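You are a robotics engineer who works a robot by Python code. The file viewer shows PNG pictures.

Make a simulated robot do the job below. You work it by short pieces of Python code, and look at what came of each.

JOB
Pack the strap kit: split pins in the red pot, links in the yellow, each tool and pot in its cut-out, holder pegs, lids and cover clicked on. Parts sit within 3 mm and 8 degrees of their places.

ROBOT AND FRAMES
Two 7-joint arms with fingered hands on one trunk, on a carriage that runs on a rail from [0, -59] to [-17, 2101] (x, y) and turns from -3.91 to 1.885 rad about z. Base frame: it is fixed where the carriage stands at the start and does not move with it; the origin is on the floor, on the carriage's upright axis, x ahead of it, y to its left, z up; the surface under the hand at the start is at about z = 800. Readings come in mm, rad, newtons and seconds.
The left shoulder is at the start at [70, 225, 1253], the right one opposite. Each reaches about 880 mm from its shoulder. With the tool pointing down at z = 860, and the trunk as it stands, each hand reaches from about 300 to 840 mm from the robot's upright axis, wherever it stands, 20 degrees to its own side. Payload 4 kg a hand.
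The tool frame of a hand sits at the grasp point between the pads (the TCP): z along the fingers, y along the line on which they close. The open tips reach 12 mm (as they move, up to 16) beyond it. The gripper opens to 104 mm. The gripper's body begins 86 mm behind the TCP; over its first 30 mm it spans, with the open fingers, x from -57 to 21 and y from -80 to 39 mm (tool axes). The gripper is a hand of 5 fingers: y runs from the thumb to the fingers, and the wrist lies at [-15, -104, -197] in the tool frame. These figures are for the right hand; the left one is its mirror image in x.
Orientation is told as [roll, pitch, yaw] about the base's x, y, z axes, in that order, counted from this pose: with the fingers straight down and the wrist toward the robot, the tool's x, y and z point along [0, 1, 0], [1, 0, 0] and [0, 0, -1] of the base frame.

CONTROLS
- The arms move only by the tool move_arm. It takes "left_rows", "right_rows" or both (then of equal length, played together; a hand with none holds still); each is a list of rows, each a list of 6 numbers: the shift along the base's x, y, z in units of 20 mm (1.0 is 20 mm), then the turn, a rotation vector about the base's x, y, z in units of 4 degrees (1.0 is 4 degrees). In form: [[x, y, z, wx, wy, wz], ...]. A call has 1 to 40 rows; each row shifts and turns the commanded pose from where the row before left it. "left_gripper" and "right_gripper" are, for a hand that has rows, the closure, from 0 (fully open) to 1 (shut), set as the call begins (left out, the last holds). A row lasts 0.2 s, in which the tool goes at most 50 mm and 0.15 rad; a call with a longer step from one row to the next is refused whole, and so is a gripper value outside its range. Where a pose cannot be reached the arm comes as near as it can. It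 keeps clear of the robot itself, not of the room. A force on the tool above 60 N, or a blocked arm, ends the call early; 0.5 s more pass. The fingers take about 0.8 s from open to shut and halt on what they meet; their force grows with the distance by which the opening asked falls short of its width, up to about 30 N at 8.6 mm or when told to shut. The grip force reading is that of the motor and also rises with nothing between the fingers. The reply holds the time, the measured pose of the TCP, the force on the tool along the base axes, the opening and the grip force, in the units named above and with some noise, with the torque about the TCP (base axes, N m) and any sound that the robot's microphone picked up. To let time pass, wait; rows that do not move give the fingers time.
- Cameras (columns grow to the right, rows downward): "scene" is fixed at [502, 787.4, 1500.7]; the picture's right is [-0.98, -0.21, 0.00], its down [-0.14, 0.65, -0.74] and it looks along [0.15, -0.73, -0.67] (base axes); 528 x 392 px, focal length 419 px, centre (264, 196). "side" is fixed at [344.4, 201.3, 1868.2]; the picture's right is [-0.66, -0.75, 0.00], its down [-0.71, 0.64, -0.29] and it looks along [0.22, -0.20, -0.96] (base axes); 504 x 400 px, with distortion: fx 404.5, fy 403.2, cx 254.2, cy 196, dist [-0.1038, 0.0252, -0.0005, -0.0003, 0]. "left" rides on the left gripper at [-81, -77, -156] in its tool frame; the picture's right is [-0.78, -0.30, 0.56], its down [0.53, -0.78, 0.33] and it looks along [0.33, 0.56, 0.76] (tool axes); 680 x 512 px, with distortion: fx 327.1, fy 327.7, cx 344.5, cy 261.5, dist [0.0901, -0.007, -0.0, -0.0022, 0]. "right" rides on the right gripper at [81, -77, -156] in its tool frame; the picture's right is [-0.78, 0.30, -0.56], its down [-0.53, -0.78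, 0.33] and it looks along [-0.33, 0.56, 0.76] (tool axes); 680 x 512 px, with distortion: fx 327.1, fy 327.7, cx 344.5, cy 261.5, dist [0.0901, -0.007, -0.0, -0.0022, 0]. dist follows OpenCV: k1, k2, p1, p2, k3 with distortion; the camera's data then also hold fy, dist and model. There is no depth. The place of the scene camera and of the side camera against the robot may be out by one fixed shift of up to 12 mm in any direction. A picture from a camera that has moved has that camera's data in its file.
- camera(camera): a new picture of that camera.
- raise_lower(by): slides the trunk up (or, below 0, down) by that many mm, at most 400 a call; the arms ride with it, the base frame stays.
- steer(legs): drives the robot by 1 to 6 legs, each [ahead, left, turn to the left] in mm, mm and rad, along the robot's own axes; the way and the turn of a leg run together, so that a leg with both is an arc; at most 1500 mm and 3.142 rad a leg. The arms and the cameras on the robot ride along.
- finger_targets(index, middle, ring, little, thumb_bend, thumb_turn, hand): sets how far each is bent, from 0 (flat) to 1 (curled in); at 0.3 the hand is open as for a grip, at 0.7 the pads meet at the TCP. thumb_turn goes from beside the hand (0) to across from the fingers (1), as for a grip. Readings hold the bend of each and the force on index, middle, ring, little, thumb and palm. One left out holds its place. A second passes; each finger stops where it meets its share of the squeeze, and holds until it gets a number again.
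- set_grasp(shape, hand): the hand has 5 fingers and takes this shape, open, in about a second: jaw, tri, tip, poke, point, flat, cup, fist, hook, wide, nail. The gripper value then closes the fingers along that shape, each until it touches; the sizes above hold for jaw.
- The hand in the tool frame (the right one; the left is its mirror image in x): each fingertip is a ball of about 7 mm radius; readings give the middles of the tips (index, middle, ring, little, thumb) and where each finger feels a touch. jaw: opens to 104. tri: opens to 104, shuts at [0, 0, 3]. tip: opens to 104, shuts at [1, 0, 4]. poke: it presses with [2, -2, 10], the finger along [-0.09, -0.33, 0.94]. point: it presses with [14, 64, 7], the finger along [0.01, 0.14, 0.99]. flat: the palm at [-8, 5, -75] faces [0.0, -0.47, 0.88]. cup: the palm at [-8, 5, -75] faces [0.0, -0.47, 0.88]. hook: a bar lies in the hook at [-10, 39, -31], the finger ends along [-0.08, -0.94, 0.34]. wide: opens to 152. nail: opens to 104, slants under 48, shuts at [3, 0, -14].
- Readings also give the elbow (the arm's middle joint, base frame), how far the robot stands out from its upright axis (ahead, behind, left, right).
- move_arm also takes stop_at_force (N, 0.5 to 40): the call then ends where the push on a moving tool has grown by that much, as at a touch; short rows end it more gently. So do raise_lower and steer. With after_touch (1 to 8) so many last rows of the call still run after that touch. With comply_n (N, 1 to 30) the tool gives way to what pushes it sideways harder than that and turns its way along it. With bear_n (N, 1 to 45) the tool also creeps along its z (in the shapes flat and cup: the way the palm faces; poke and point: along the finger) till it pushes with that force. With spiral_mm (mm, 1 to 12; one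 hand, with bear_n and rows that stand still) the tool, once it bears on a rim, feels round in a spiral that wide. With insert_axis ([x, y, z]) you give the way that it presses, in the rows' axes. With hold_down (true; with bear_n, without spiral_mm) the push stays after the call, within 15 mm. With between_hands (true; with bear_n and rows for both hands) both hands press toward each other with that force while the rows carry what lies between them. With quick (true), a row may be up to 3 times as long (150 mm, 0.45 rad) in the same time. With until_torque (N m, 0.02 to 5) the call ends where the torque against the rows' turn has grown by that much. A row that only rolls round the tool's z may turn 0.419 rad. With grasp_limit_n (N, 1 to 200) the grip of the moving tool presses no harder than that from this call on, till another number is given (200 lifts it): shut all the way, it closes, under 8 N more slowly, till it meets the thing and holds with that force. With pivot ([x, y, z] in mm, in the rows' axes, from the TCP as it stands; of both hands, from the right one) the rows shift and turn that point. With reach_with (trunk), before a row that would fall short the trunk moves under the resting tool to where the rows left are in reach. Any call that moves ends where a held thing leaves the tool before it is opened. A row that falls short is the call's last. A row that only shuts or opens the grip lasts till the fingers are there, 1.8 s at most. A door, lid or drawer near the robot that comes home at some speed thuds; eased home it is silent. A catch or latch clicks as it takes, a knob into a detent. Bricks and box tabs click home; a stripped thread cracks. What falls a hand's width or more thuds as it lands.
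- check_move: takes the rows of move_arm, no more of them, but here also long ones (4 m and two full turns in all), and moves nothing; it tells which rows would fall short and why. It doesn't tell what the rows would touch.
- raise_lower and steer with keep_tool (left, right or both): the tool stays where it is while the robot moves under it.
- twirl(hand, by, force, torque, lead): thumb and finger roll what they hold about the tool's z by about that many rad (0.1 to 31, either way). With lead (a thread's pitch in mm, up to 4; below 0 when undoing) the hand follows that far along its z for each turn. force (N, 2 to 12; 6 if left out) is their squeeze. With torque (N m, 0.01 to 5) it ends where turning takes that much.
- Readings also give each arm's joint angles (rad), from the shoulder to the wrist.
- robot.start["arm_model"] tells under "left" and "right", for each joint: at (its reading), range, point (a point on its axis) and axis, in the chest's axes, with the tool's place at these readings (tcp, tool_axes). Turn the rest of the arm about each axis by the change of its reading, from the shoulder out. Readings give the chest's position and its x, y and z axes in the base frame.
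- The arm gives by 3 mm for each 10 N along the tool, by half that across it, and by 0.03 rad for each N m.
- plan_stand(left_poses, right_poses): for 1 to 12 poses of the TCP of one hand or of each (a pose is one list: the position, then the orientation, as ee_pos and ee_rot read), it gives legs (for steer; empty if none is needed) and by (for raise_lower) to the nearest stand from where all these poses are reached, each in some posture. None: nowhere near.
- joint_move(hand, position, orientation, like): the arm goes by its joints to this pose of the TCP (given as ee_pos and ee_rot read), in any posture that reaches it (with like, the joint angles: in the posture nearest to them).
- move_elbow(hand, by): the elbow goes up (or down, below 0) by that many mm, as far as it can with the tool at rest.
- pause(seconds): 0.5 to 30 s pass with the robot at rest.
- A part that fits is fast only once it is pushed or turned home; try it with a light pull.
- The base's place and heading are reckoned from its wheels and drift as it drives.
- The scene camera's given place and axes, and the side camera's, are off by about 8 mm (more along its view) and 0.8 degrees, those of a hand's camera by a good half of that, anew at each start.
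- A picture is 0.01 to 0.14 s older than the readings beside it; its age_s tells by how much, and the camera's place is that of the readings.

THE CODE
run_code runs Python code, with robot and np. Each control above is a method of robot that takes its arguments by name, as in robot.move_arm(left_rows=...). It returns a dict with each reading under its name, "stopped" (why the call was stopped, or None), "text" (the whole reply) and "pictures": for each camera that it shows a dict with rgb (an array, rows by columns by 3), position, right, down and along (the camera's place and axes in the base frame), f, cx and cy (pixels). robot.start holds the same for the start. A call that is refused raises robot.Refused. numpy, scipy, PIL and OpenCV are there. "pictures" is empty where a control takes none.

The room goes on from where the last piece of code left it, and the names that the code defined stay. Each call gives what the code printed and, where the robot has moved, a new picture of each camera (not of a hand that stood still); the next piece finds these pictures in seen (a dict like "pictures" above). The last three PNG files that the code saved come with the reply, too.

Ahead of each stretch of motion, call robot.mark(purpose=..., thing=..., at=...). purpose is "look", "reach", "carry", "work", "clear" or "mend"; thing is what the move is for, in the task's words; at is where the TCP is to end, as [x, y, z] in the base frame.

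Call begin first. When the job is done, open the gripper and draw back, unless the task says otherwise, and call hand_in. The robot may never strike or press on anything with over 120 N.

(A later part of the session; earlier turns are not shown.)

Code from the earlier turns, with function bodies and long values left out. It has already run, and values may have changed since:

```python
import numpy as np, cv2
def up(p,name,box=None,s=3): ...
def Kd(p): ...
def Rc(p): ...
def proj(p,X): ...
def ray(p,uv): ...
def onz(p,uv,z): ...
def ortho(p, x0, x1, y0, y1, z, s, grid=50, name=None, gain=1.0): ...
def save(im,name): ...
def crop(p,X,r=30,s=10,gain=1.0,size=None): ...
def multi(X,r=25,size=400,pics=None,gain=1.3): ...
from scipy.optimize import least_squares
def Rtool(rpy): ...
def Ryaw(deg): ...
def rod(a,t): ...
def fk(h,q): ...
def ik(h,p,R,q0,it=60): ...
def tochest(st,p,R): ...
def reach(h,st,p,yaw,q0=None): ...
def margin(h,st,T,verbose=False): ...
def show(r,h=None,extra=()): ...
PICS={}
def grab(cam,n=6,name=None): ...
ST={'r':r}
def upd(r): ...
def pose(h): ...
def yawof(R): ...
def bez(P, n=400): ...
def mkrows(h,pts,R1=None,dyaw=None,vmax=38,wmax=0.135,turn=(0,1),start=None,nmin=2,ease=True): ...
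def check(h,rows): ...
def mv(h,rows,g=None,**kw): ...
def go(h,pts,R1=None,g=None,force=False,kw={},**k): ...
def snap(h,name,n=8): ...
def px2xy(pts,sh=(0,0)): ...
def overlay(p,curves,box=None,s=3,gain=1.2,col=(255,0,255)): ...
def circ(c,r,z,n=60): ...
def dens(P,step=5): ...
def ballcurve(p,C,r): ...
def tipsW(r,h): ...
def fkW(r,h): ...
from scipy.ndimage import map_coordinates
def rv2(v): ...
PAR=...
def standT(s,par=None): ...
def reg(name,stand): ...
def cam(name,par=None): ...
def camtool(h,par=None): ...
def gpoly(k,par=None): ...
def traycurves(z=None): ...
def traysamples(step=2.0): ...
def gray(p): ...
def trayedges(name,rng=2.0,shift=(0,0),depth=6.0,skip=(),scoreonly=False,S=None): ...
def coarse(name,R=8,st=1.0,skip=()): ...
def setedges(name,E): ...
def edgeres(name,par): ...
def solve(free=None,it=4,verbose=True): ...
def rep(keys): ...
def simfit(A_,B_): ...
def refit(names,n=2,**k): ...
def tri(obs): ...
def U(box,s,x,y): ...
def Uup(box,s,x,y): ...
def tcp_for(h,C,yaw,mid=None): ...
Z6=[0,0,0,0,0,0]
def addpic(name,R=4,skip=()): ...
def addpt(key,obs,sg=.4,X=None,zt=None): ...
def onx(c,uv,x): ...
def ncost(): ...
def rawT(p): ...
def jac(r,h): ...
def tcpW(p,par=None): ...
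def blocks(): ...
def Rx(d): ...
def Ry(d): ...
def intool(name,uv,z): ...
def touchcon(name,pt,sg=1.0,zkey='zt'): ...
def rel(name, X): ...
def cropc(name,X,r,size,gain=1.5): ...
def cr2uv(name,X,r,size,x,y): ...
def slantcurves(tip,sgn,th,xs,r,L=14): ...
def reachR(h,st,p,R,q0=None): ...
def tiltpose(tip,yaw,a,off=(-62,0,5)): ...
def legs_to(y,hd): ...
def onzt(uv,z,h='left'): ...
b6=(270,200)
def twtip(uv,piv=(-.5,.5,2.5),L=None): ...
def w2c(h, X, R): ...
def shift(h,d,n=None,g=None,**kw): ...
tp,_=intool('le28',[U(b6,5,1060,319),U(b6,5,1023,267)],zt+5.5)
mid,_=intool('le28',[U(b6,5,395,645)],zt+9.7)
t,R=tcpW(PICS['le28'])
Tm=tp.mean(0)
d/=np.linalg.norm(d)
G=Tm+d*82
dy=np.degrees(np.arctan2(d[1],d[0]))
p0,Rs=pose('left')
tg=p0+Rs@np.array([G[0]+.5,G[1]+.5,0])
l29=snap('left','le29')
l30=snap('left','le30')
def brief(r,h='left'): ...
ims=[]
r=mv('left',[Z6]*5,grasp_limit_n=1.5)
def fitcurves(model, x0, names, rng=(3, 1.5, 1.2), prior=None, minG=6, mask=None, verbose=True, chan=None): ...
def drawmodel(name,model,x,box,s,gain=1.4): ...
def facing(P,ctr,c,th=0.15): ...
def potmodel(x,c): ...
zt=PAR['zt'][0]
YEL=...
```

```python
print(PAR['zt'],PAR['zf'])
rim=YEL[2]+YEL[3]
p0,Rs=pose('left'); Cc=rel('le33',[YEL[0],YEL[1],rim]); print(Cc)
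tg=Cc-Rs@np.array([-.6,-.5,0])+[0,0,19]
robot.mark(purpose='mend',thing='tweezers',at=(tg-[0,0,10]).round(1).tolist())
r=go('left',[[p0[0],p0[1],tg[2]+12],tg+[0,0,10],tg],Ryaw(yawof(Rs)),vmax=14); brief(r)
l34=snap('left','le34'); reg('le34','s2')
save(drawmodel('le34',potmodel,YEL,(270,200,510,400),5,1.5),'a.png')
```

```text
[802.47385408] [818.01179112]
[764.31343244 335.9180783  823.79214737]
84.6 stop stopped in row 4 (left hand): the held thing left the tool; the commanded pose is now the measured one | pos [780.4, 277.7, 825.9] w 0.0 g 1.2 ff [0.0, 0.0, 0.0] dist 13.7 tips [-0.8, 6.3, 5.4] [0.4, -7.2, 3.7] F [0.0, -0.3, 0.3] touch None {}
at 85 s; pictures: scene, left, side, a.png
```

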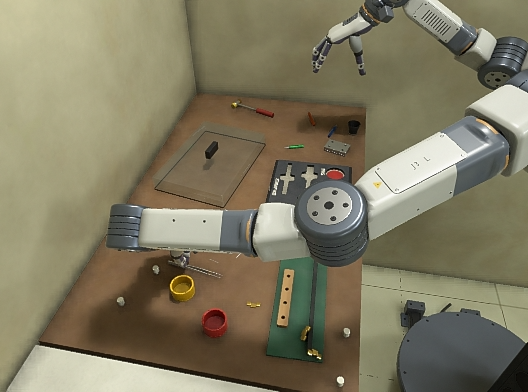

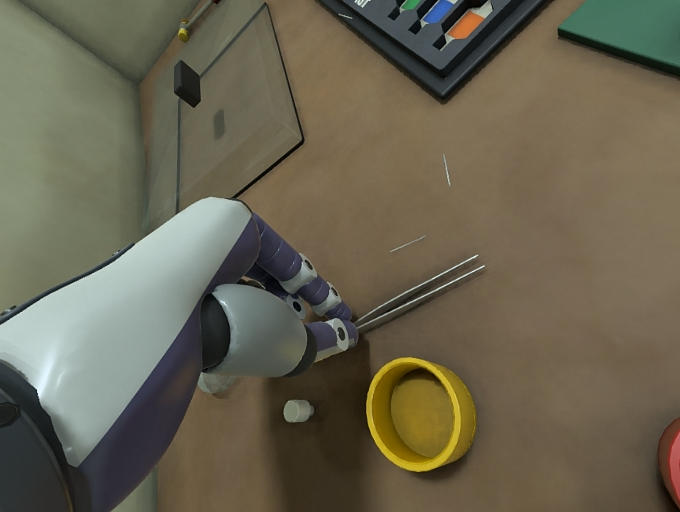

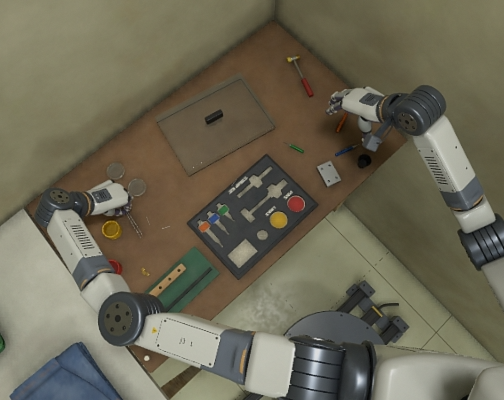

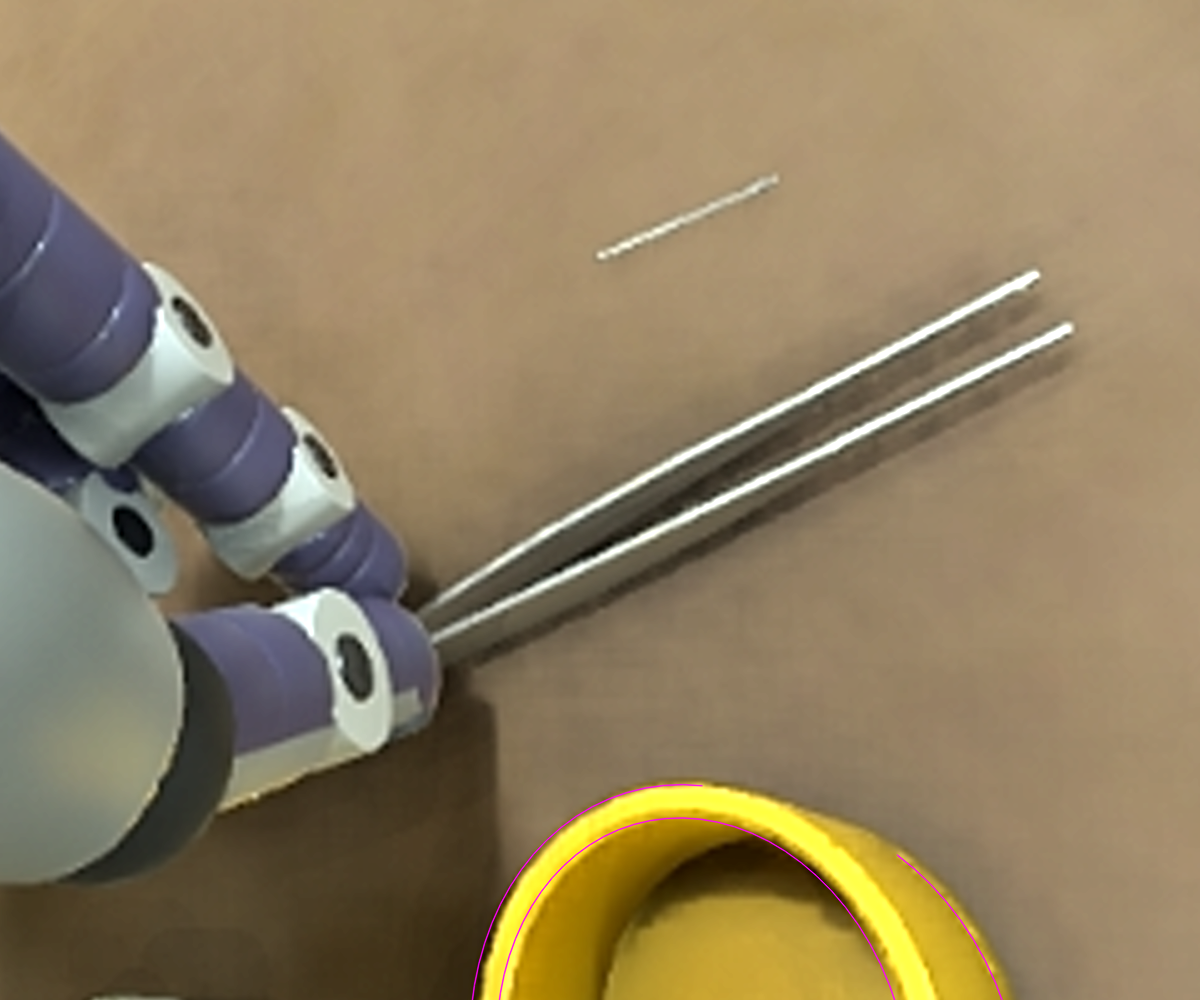

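```python
addpt('P2c',{'le34':U(b6,5,779,177)}); addpt('P2d',{'le34':U(b6,5,598,258)}); addpic('le34')
solve(free=['n_le34'],it=2,verbose=False); zt=PAR['zt'][0]
tp,_=intool('le34',[U(b6,5,1072,327),U(b6,5,1037,273)],zt+5.5); mid,_=intool('le34',[U(b6,5,427,624)],zt+9.7); t,R=tcpW(PICS['le34']); print(tp,mid,t[2]-zt)
Tm=tp.mean(0); d=mid[0]-Tm; d[2]=0; d/=np.linalg.norm(d); G=Tm+d*81; dy=np.degrees(np.arctan2(d[1],d[0])); print(G,dy)
p0,Rs=pose('left'); tg=p0+Rs@np.array([G[0]+.5,G[1]+.5,0]); tg[2]=812.0
r=mv('left',[Z6]*2,g=0.86,grasp_limit_n=4.5)
r=go('left',[tg],Ryaw(yawof(Rs)-dy)@Rx(-.3),vmax=6); brief(r)
r=mv('left',[Z6]*3,bear_n=2); brief(r)
```

```text
le34 coarse [8.1 1.  1.5] 45
[[-84.   -5.8  21.7]
 [-84.2   1.6  21.7]] [[-2.3  0.5 18.2]] 27.930349716882688
[-3.14088521  0.4732726  21.7       ] 1.8205243337956227
86.9 stop None | pos [778.7, 277.6, 813.4] w 12.2 g 0.1 ff [0.7, 0.0, 0.0] dist 29.3 tips [-0.5, 14.7, 4.4] [-0.2, -14.6, 3.1] F [0.1, -0.6, 1.3] touch [[-3.0, 15.3, 13.1], None, None, None, None] {}
87.7 stop None | pos [778.5, 277.5, 813.0] w 17.2 g 0.1 ff [0.1, 0.0, 1.8] dist 27.3 tips [-1.1, 12.7, 2.8] [-0.2, -14.6, 3.1] F [0.01, -0.02, 1.01] touch [None, None, None, None, [-2.9, -18.5, 12.7]] {}
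at 88 s; pictures: scene, left, side
```

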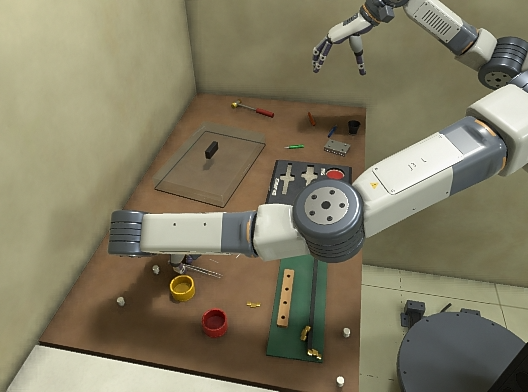

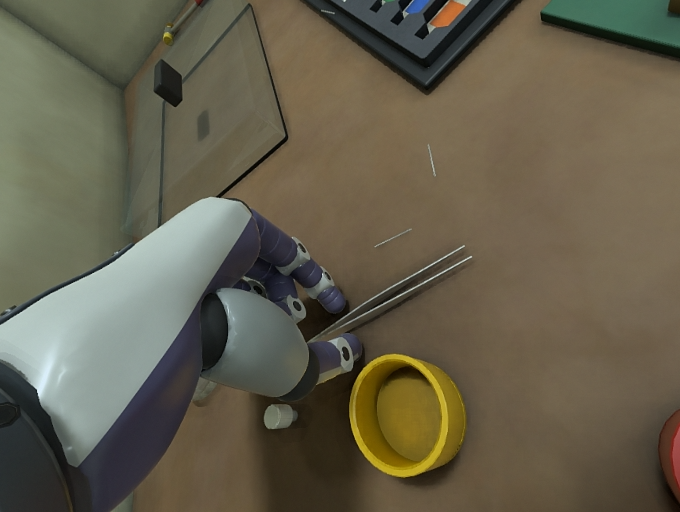

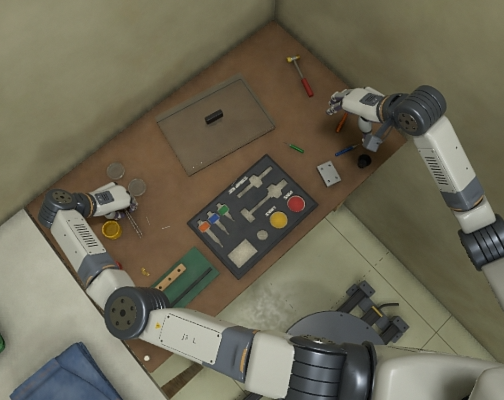

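```python
r=mv('left',[Z6]*6,g=1,grasp_limit_n=5,bear_n=1.5); brief(r)
l35=snap('left','le35'); reg('le35','s2')
save(overlay(l35,[],(300,230,510,380),5,1.8),'a.png')
```

```text
89.7 stop None | pos [777.2, 276.6, 812.0] w 0.0 g 5.3 ff [7.8, 0.0, 5.8] dist 13.6 tips [-0.6, 6.5, 4.2] [-0.6, -7.0, 2.3] F [-0.06, -0.26, 1.76] touch [[-1.7, 4.4, 6.6], None, None, None, [-1.1, -1.2, 3.2]] {}
at 90 s; pictures: scene, left, side, a.png
```

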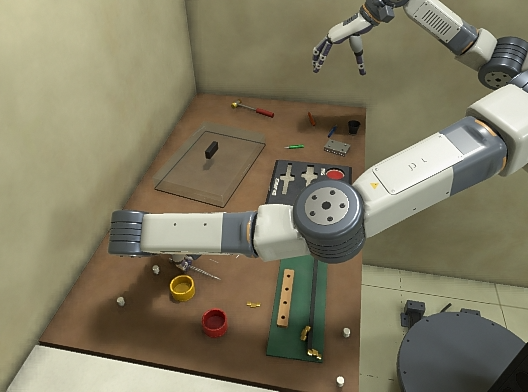

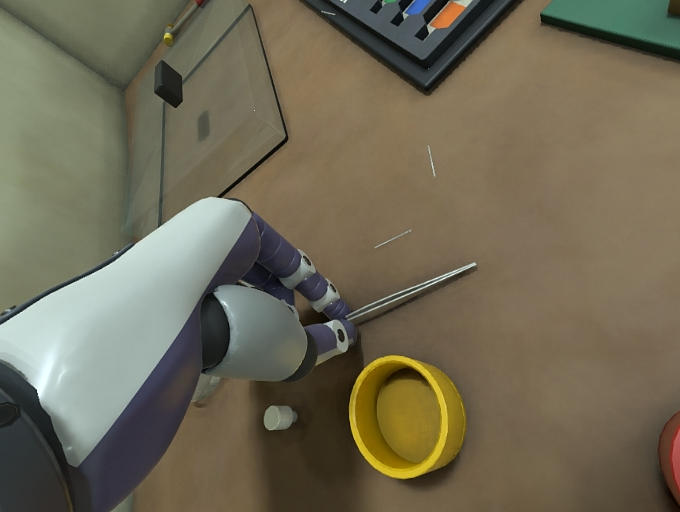

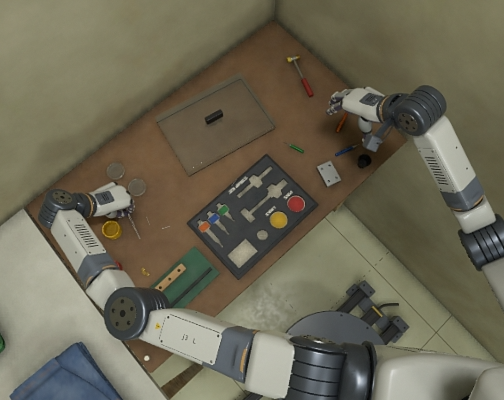

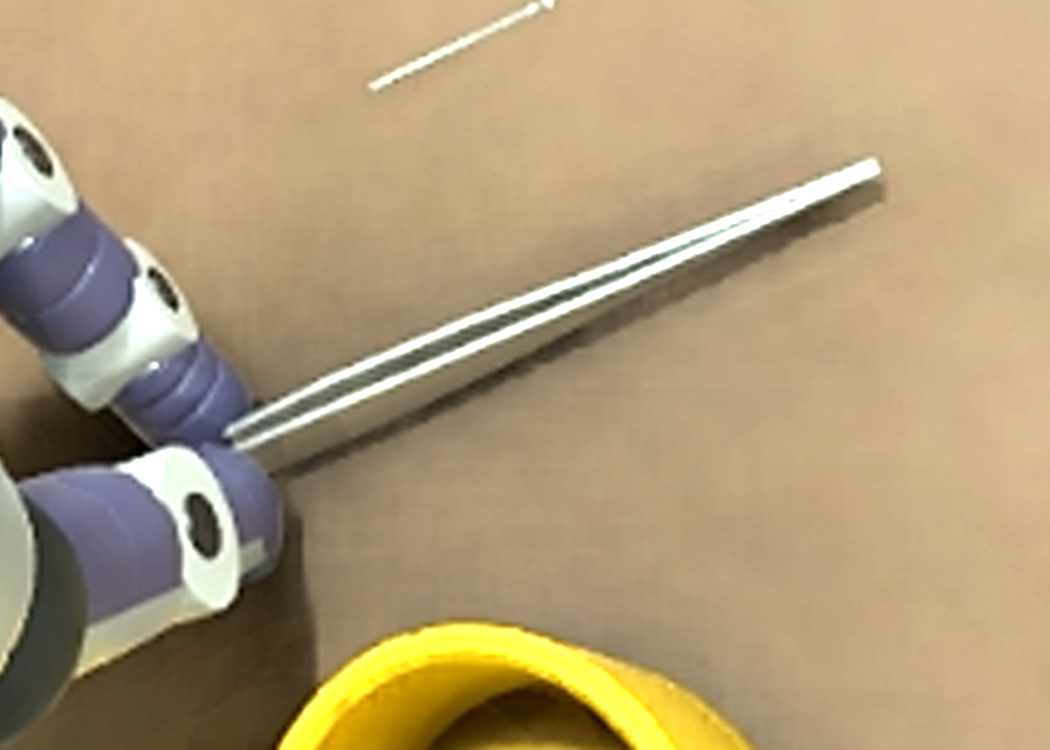

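```python
addpic('le35'); solve(free=['n_le35'],it=2,verbose=False)
Y2=fitcurves(potmodel,YEL,['le35'],rng=(4,2,1.2),prior=[5,5,.001,.001,.001,.001])
p0,Rs=pose('left'); Cc=rel('le35',[Y2[0],Y2[1],rim]); print(Cc)
tg=Cc-Rs@np.array([-.6,-.3,0])+[0,0,18]
r=go('left',[[p0[0],p0[1],tg[2]+10],tg+[0,0,8],tg],Ryaw(yawof(Rs)),vmax=13); brief(r)
l36=snap('left','le36'); reg('le36','s2')
save(drawmodel('le36',potmodel,Y2,(270,200,510,400),5,1.5),'a.png')
```

```text
le35 coarse [4.2 0.  0. ] 27
fit [766.3, 337.19, 804.03, 22.8, 23.4, 20.31] n 120 med 0.28
[763.35464605 336.06986695 823.83519128]
91.9 stop None | pos [763.7, 336.6, 841.3] w 0.0 g 4.7 ff [5.5, 0.0, 5.6] dist 13.6 tips [-0.6, 6.5, 4.2] [-0.6, -7.0, 2.3] F [0.6, -0.3, -1.2] touch [[-0.9, 1.5, 4.6], None, None, None, [-1.2, -0.4, 2.3]] {}
at 92 s; pictures: scene, left, side, a.png
```

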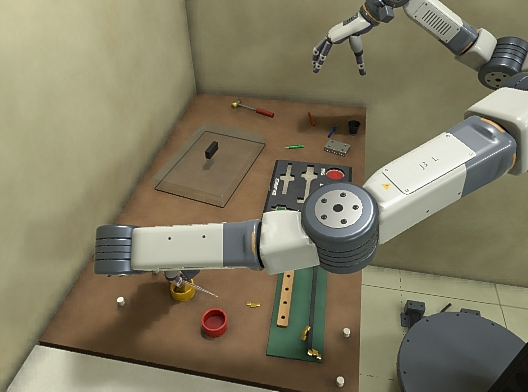

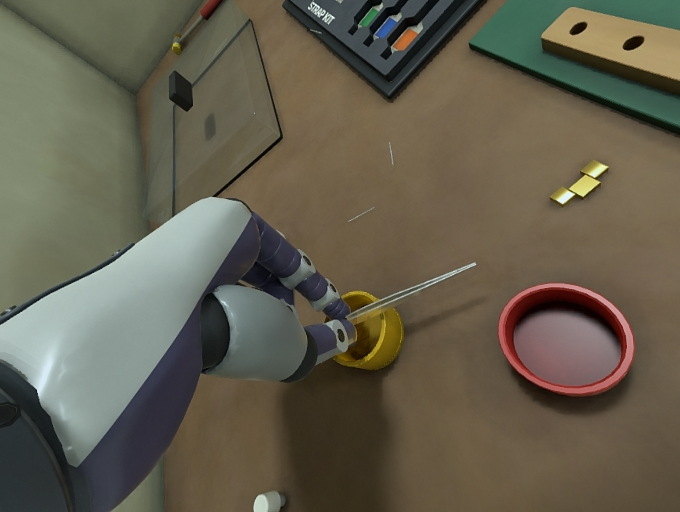

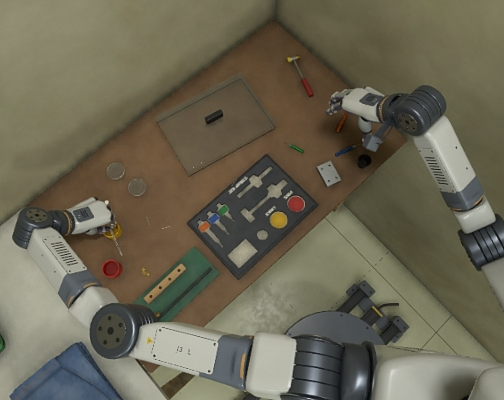

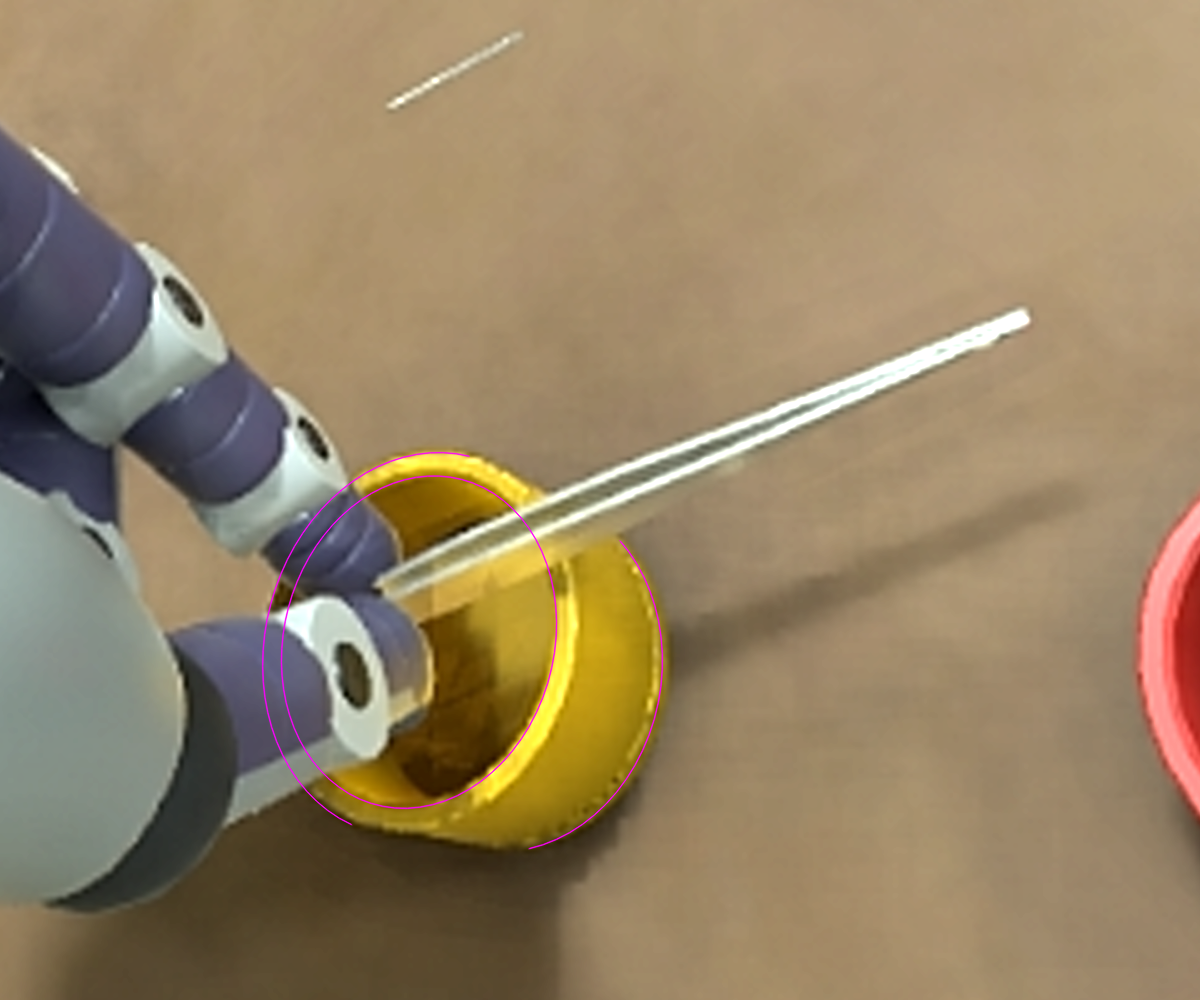

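```python
addpic('le36')
r=shift('left',[0,0,-5.0],n=2); brief(r)
r=mv('left',[Z6]*4,grasp_limit_n=1.0); brief(r)
l37=snap('left','le37'); reg('le37','s2')
save(drawmodel('le37',potmodel,Y2,(270,200,510,400),5,1.5),'a.png')
```

```text
le36 coarse [11.5  0.   2. ] 79
92.6 stop None | pos [764.5, 334.7, 836.9] w 0.0 g 4.8 ff [5.9, 0.0, 6.1] dist 12.6 tips [-0.6, 6.5, 4.2] [0.3, -6.0, 2.5] F [0.8, 0.5, 0.9] touch [[-1.8, 1.8, 3.8], None, None, None, [-1.5, -1.0, 2.7]] {}
93.5 stop None | pos [764.5, 334.6, 837.0] w 0.0 g 1.0 ff [3.1, 0.0, 3.0] dist 13.9 tips [-1.0, 6.6, 5.0] [1.0, -7.0, 2.9] F [0.23, 0.3, 2.06] touch [[-0.9, 2.2, 4.9], None, None, None, [-1.3, -0.2, 3.8]] {}
at 94 s; pictures: scene, left, side, a.png
```

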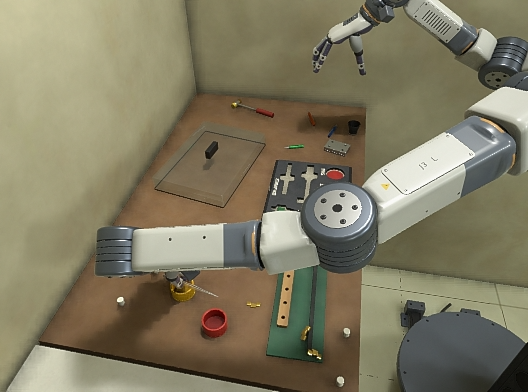

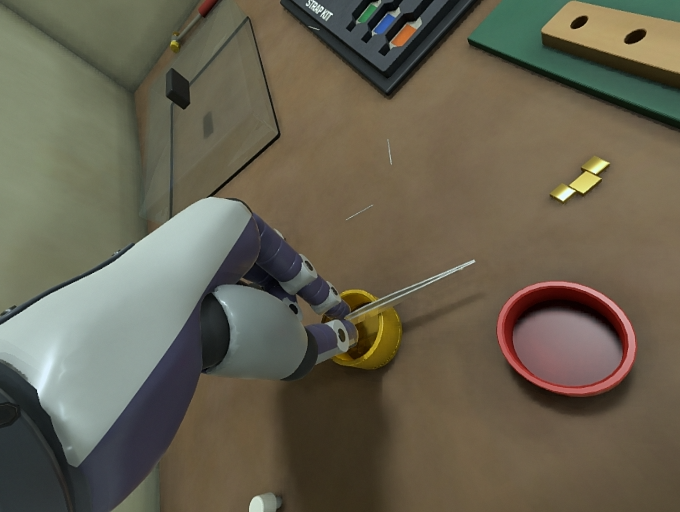

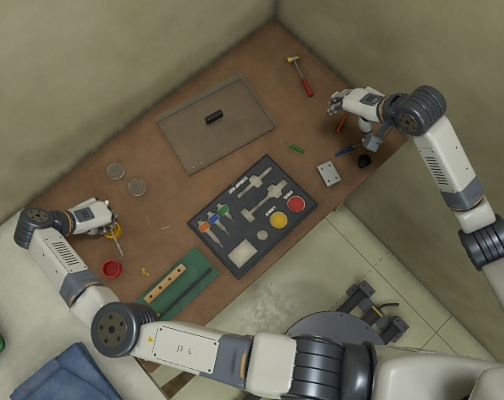

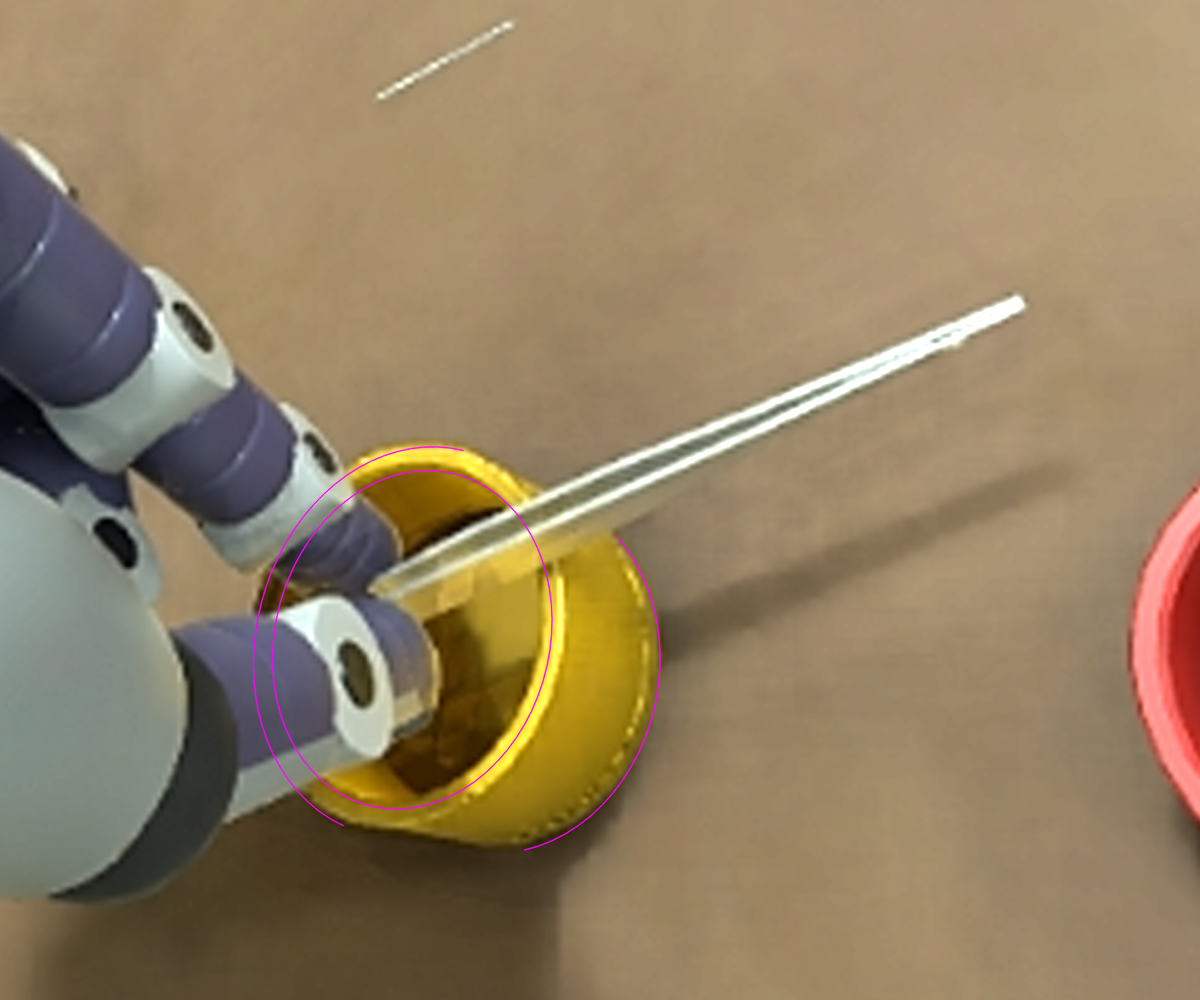

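```python
r=mv('left',[Z6]*3,g=0.93,grasp_limit_n=3); brief(r)
r=shift('left',[0,0.8,-4.6],n=2); brief(r)
l38=snap('left','le38'); reg('le38','s2')
save(drawmodel('le38',potmodel,Y2,(270,200,510,400),5,1.5),'a.png')
```

```text
94.9 stop None | pos [763.0, 335.4, 838.2] w 8.4 g 0.0 ff [0.0, 0.1, 0.1] dist 23.4 tips [-0.8, 11.1, 3.5] [-0.2, -12.3, 3.0] F [0.2, -0.41, 0.8] touch None {}
95.6 stop None | pos [764.2, 336.5, 832.4] w 8.2 g 0.2 ff [0.0, 0.0, 0.1] dist 23.4 tips [-0.8, 11.1, 3.5] [-0.2, -12.3, 3.0] F [-0.6, -0.3, 0.0] touch None {}
at 96 s; pictures: scene, left, side, a.png
```

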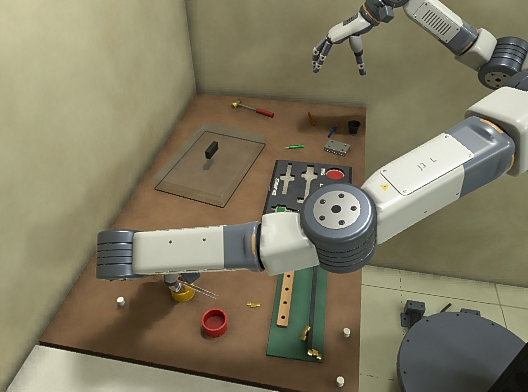

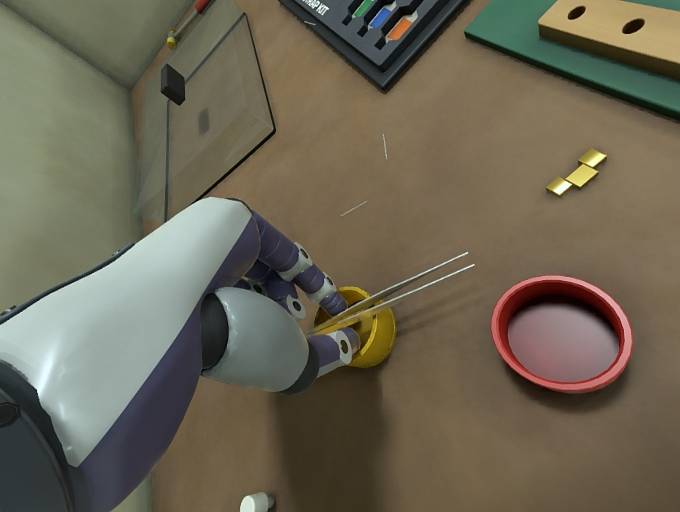

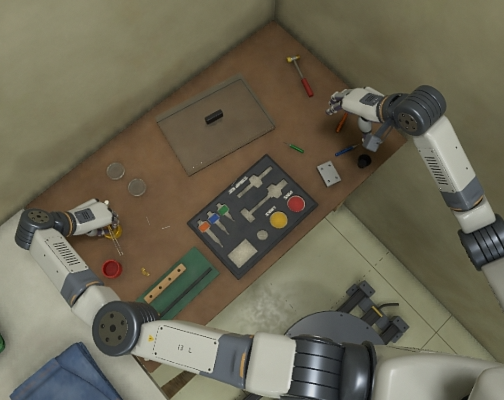

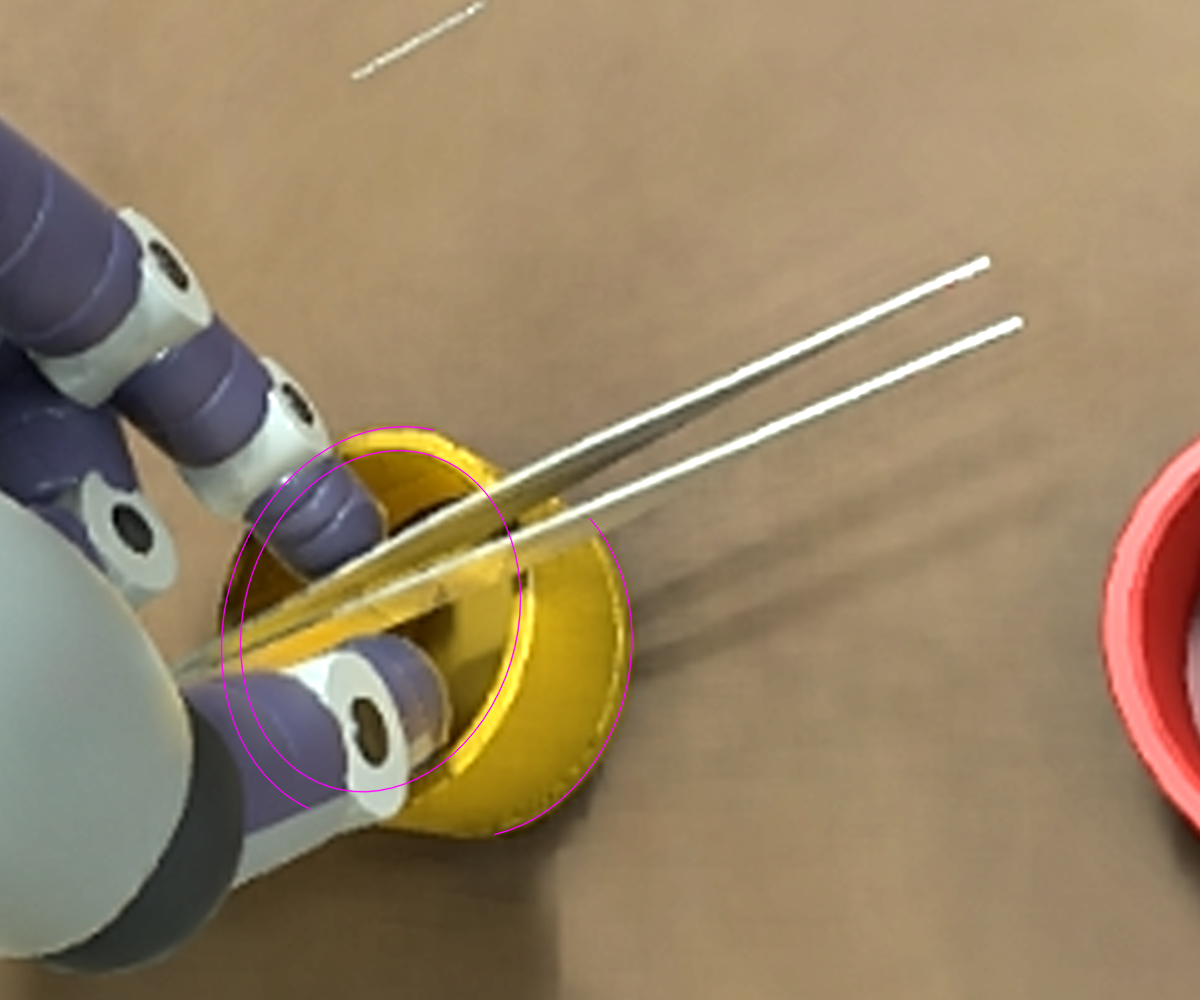

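```python
r=mv('left',[Z6]*5,g=0.975,grasp_limit_n=3); brief(r)
l39=snap('left','le39'); reg('le39','s2')
if r['left_gripper_width']>3.2:
    r=mv('left',[Z6]*3,g=1,grasp_limit_n=3); brief(r)
l40=snap('left','le40'); reg('le40','s2')
save(np.vstack([overlay(p,[],(300,230,510,350),5,1.6) for p in (l39,l40)]),'a.png')
```

```text
97.2 stop None | pos [764.3, 336.6, 832.5] w 8.3 g 3.2 ff [0.9, 0.0, 1.0] dist 16.4 tips [-0.8, 7.2, 3.0] [0.0, -9.2, 2.1] F [0.16, 0.01, 0.14] touch [[-1.6, 2.3, 2.3], None, None, None, [-1.7, -1.6, 1.9]] {}
98.0 stop None | pos [764.3, 336.5, 832.5] w 8.3 g 3.2 ff [0.9, 0.0, 1.1] dist 16.4 tips [-0.8, 7.2, 3.0] [0.0, -9.2, 2.1] F [-0.05, 0.05, -0.03] touch [[-0.9, 2.1, 2.4], None, None, None, [-0.8, -2.0, 2.0]] {}
at 98 s; pictures: scene, side, a.png
```

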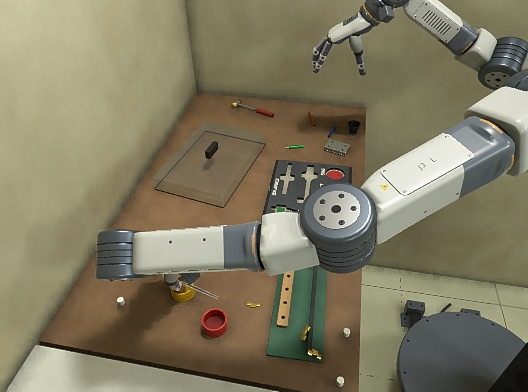

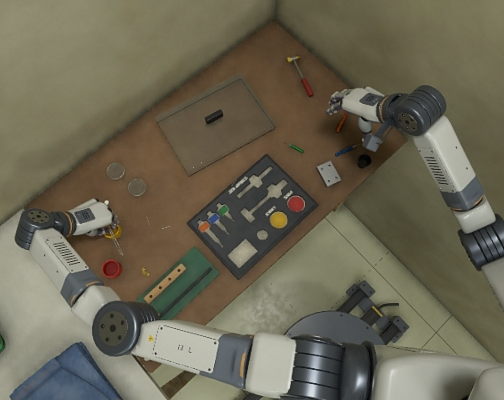

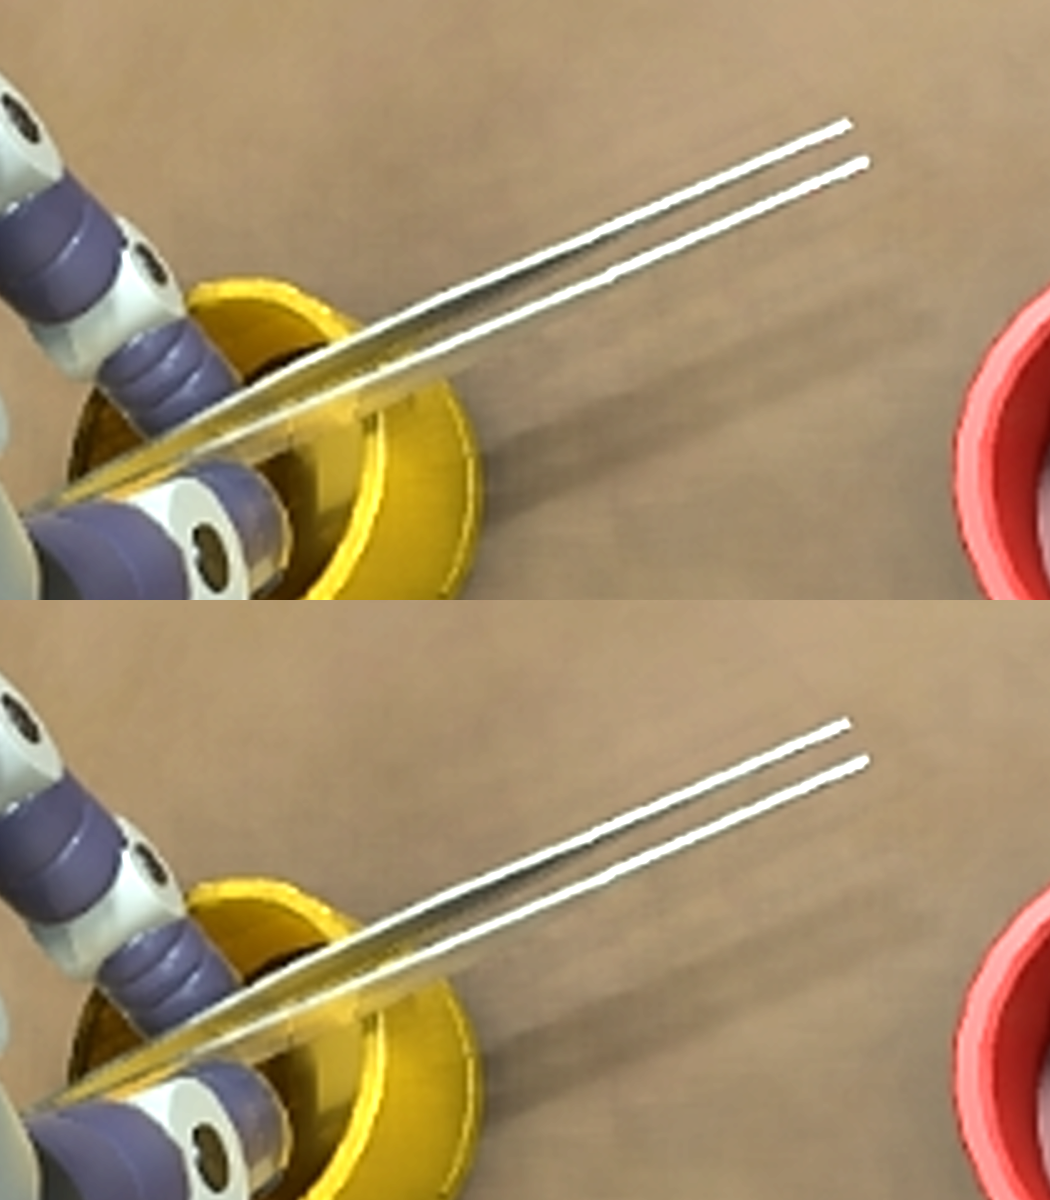

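```python
robot.mark(purpose='work',thing='tweezers',at=ST['r']['left_ee_pos'])
r=mv('left',[Z6]*4,grasp_limit_n=7); brief(r)
l41=snap('left','le41'); reg('le41','s2')
save(np.vstack([overlay(p,[],(300,230,510,350),5,1.6) for p in (l41,)]),'a.png')
```

```text
98.9 stop None | pos [764.3, 336.5, 832.5] w 5.5 g 7.1 ff [4.2, 0.0, 4.2] dist 13.7 tips [-0.9, 6.9, 3.5] [-0.2, -6.7, 1.6] F [0.0, -0.05, 0.19] touch [[-1.1, 2.1, 2.6], None, None, None, [-1.0, -1.4, 1.8]] {}
at 99 s; pictures: scene, side, a.png
```

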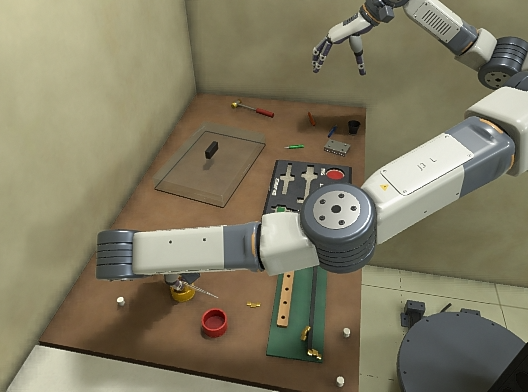

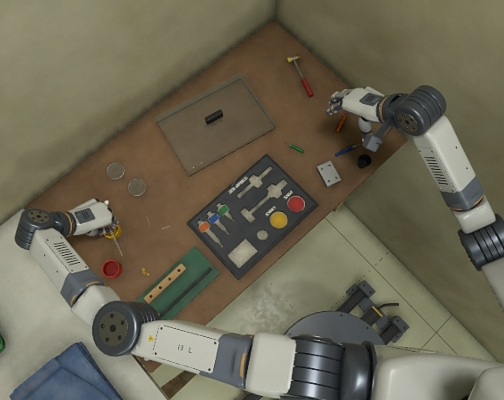

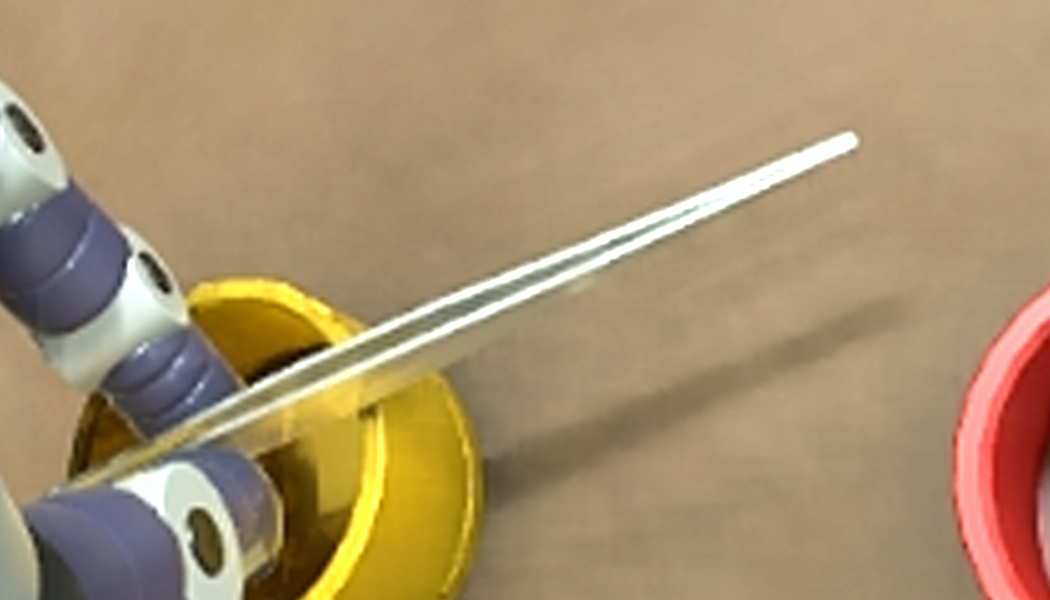

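```python
TIP=onzt(U((300,230),5,855,139),3.3); print(TIP)
P2=np.array([PAR['p_P2c'],PAR['p_P2d']]); P1=np.array([PAR['p_P1e'],PAR['p_P1f']])
def tweeze_pose(tipw,yaw,tilt,TIP_=None):
    Rw=Ryaw(yaw)@Ry(tilt); return w2c('left',np.array(tipw)-Rw@(TIP if TIP_ is None else TIP_),Rw)
tg,Rc_=tweeze_pose(P2.mean(0)+[0,0,10],-98,45); print(tg)
p0,Rs=pose('left')
robot.mark(purpose='reach',thing='split pin',at=(tg-[0,0,10]).round(1).tolist())
r=go('left',[p0+[0,0,45],tg+[0,10,15],tg],Rc_,turn=(.2,.95),vmax=22,kw=dict(grasp_limit_n=4.5)); brief(r)
r=mv('left',[Z6]*3,grasp_limit_n=1.6); brief(r)
l42=snap('left','le42'); reg('le42','s2'); grab('scene',12,'sc4'); reg('sc4','s2')
save(overlay(l42,[],(420,205,540,295),10,1.6),'a.png')
save(overlay(cam('sc4'),[P2,P1],(185,225,255,280),14,1.3),'b.png')
```

```text
[-81.15235547  -6.68412942   3.3       ]
[780.33548066 234.35704244 870.42432722]
101.3 stop None | pos [779.5, 235.5, 870.7] w 2.7 g 4.9 ff [3.2, 0.0, 3.2] dist 13.4 tips [-1.6, 6.7, 3.7] [-0.5, -6.5, 1.7] F [-0.1, 0.0, -0.4] touch [[-1.1, 1.8, 2.6], None, None, None, [-1.7, -1.3, 3.2]] {}
102.3 stop None | pos [779.4, 235.8, 870.6] w 1.1 g 2.2 ff [1.3, 0.1, 1.2] dist 16.5 tips [-1.0, 8.3, 4.4] [-0.6, -8.2, 3.2] F [0.17, 0.05, 0.06] touch [[-1.2, 2.1, 3.9], None, None, None, [-1.3, -2.1, 3.8]] {}
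at 102 s; pictures: scene, left, side, a.png, b.png
```

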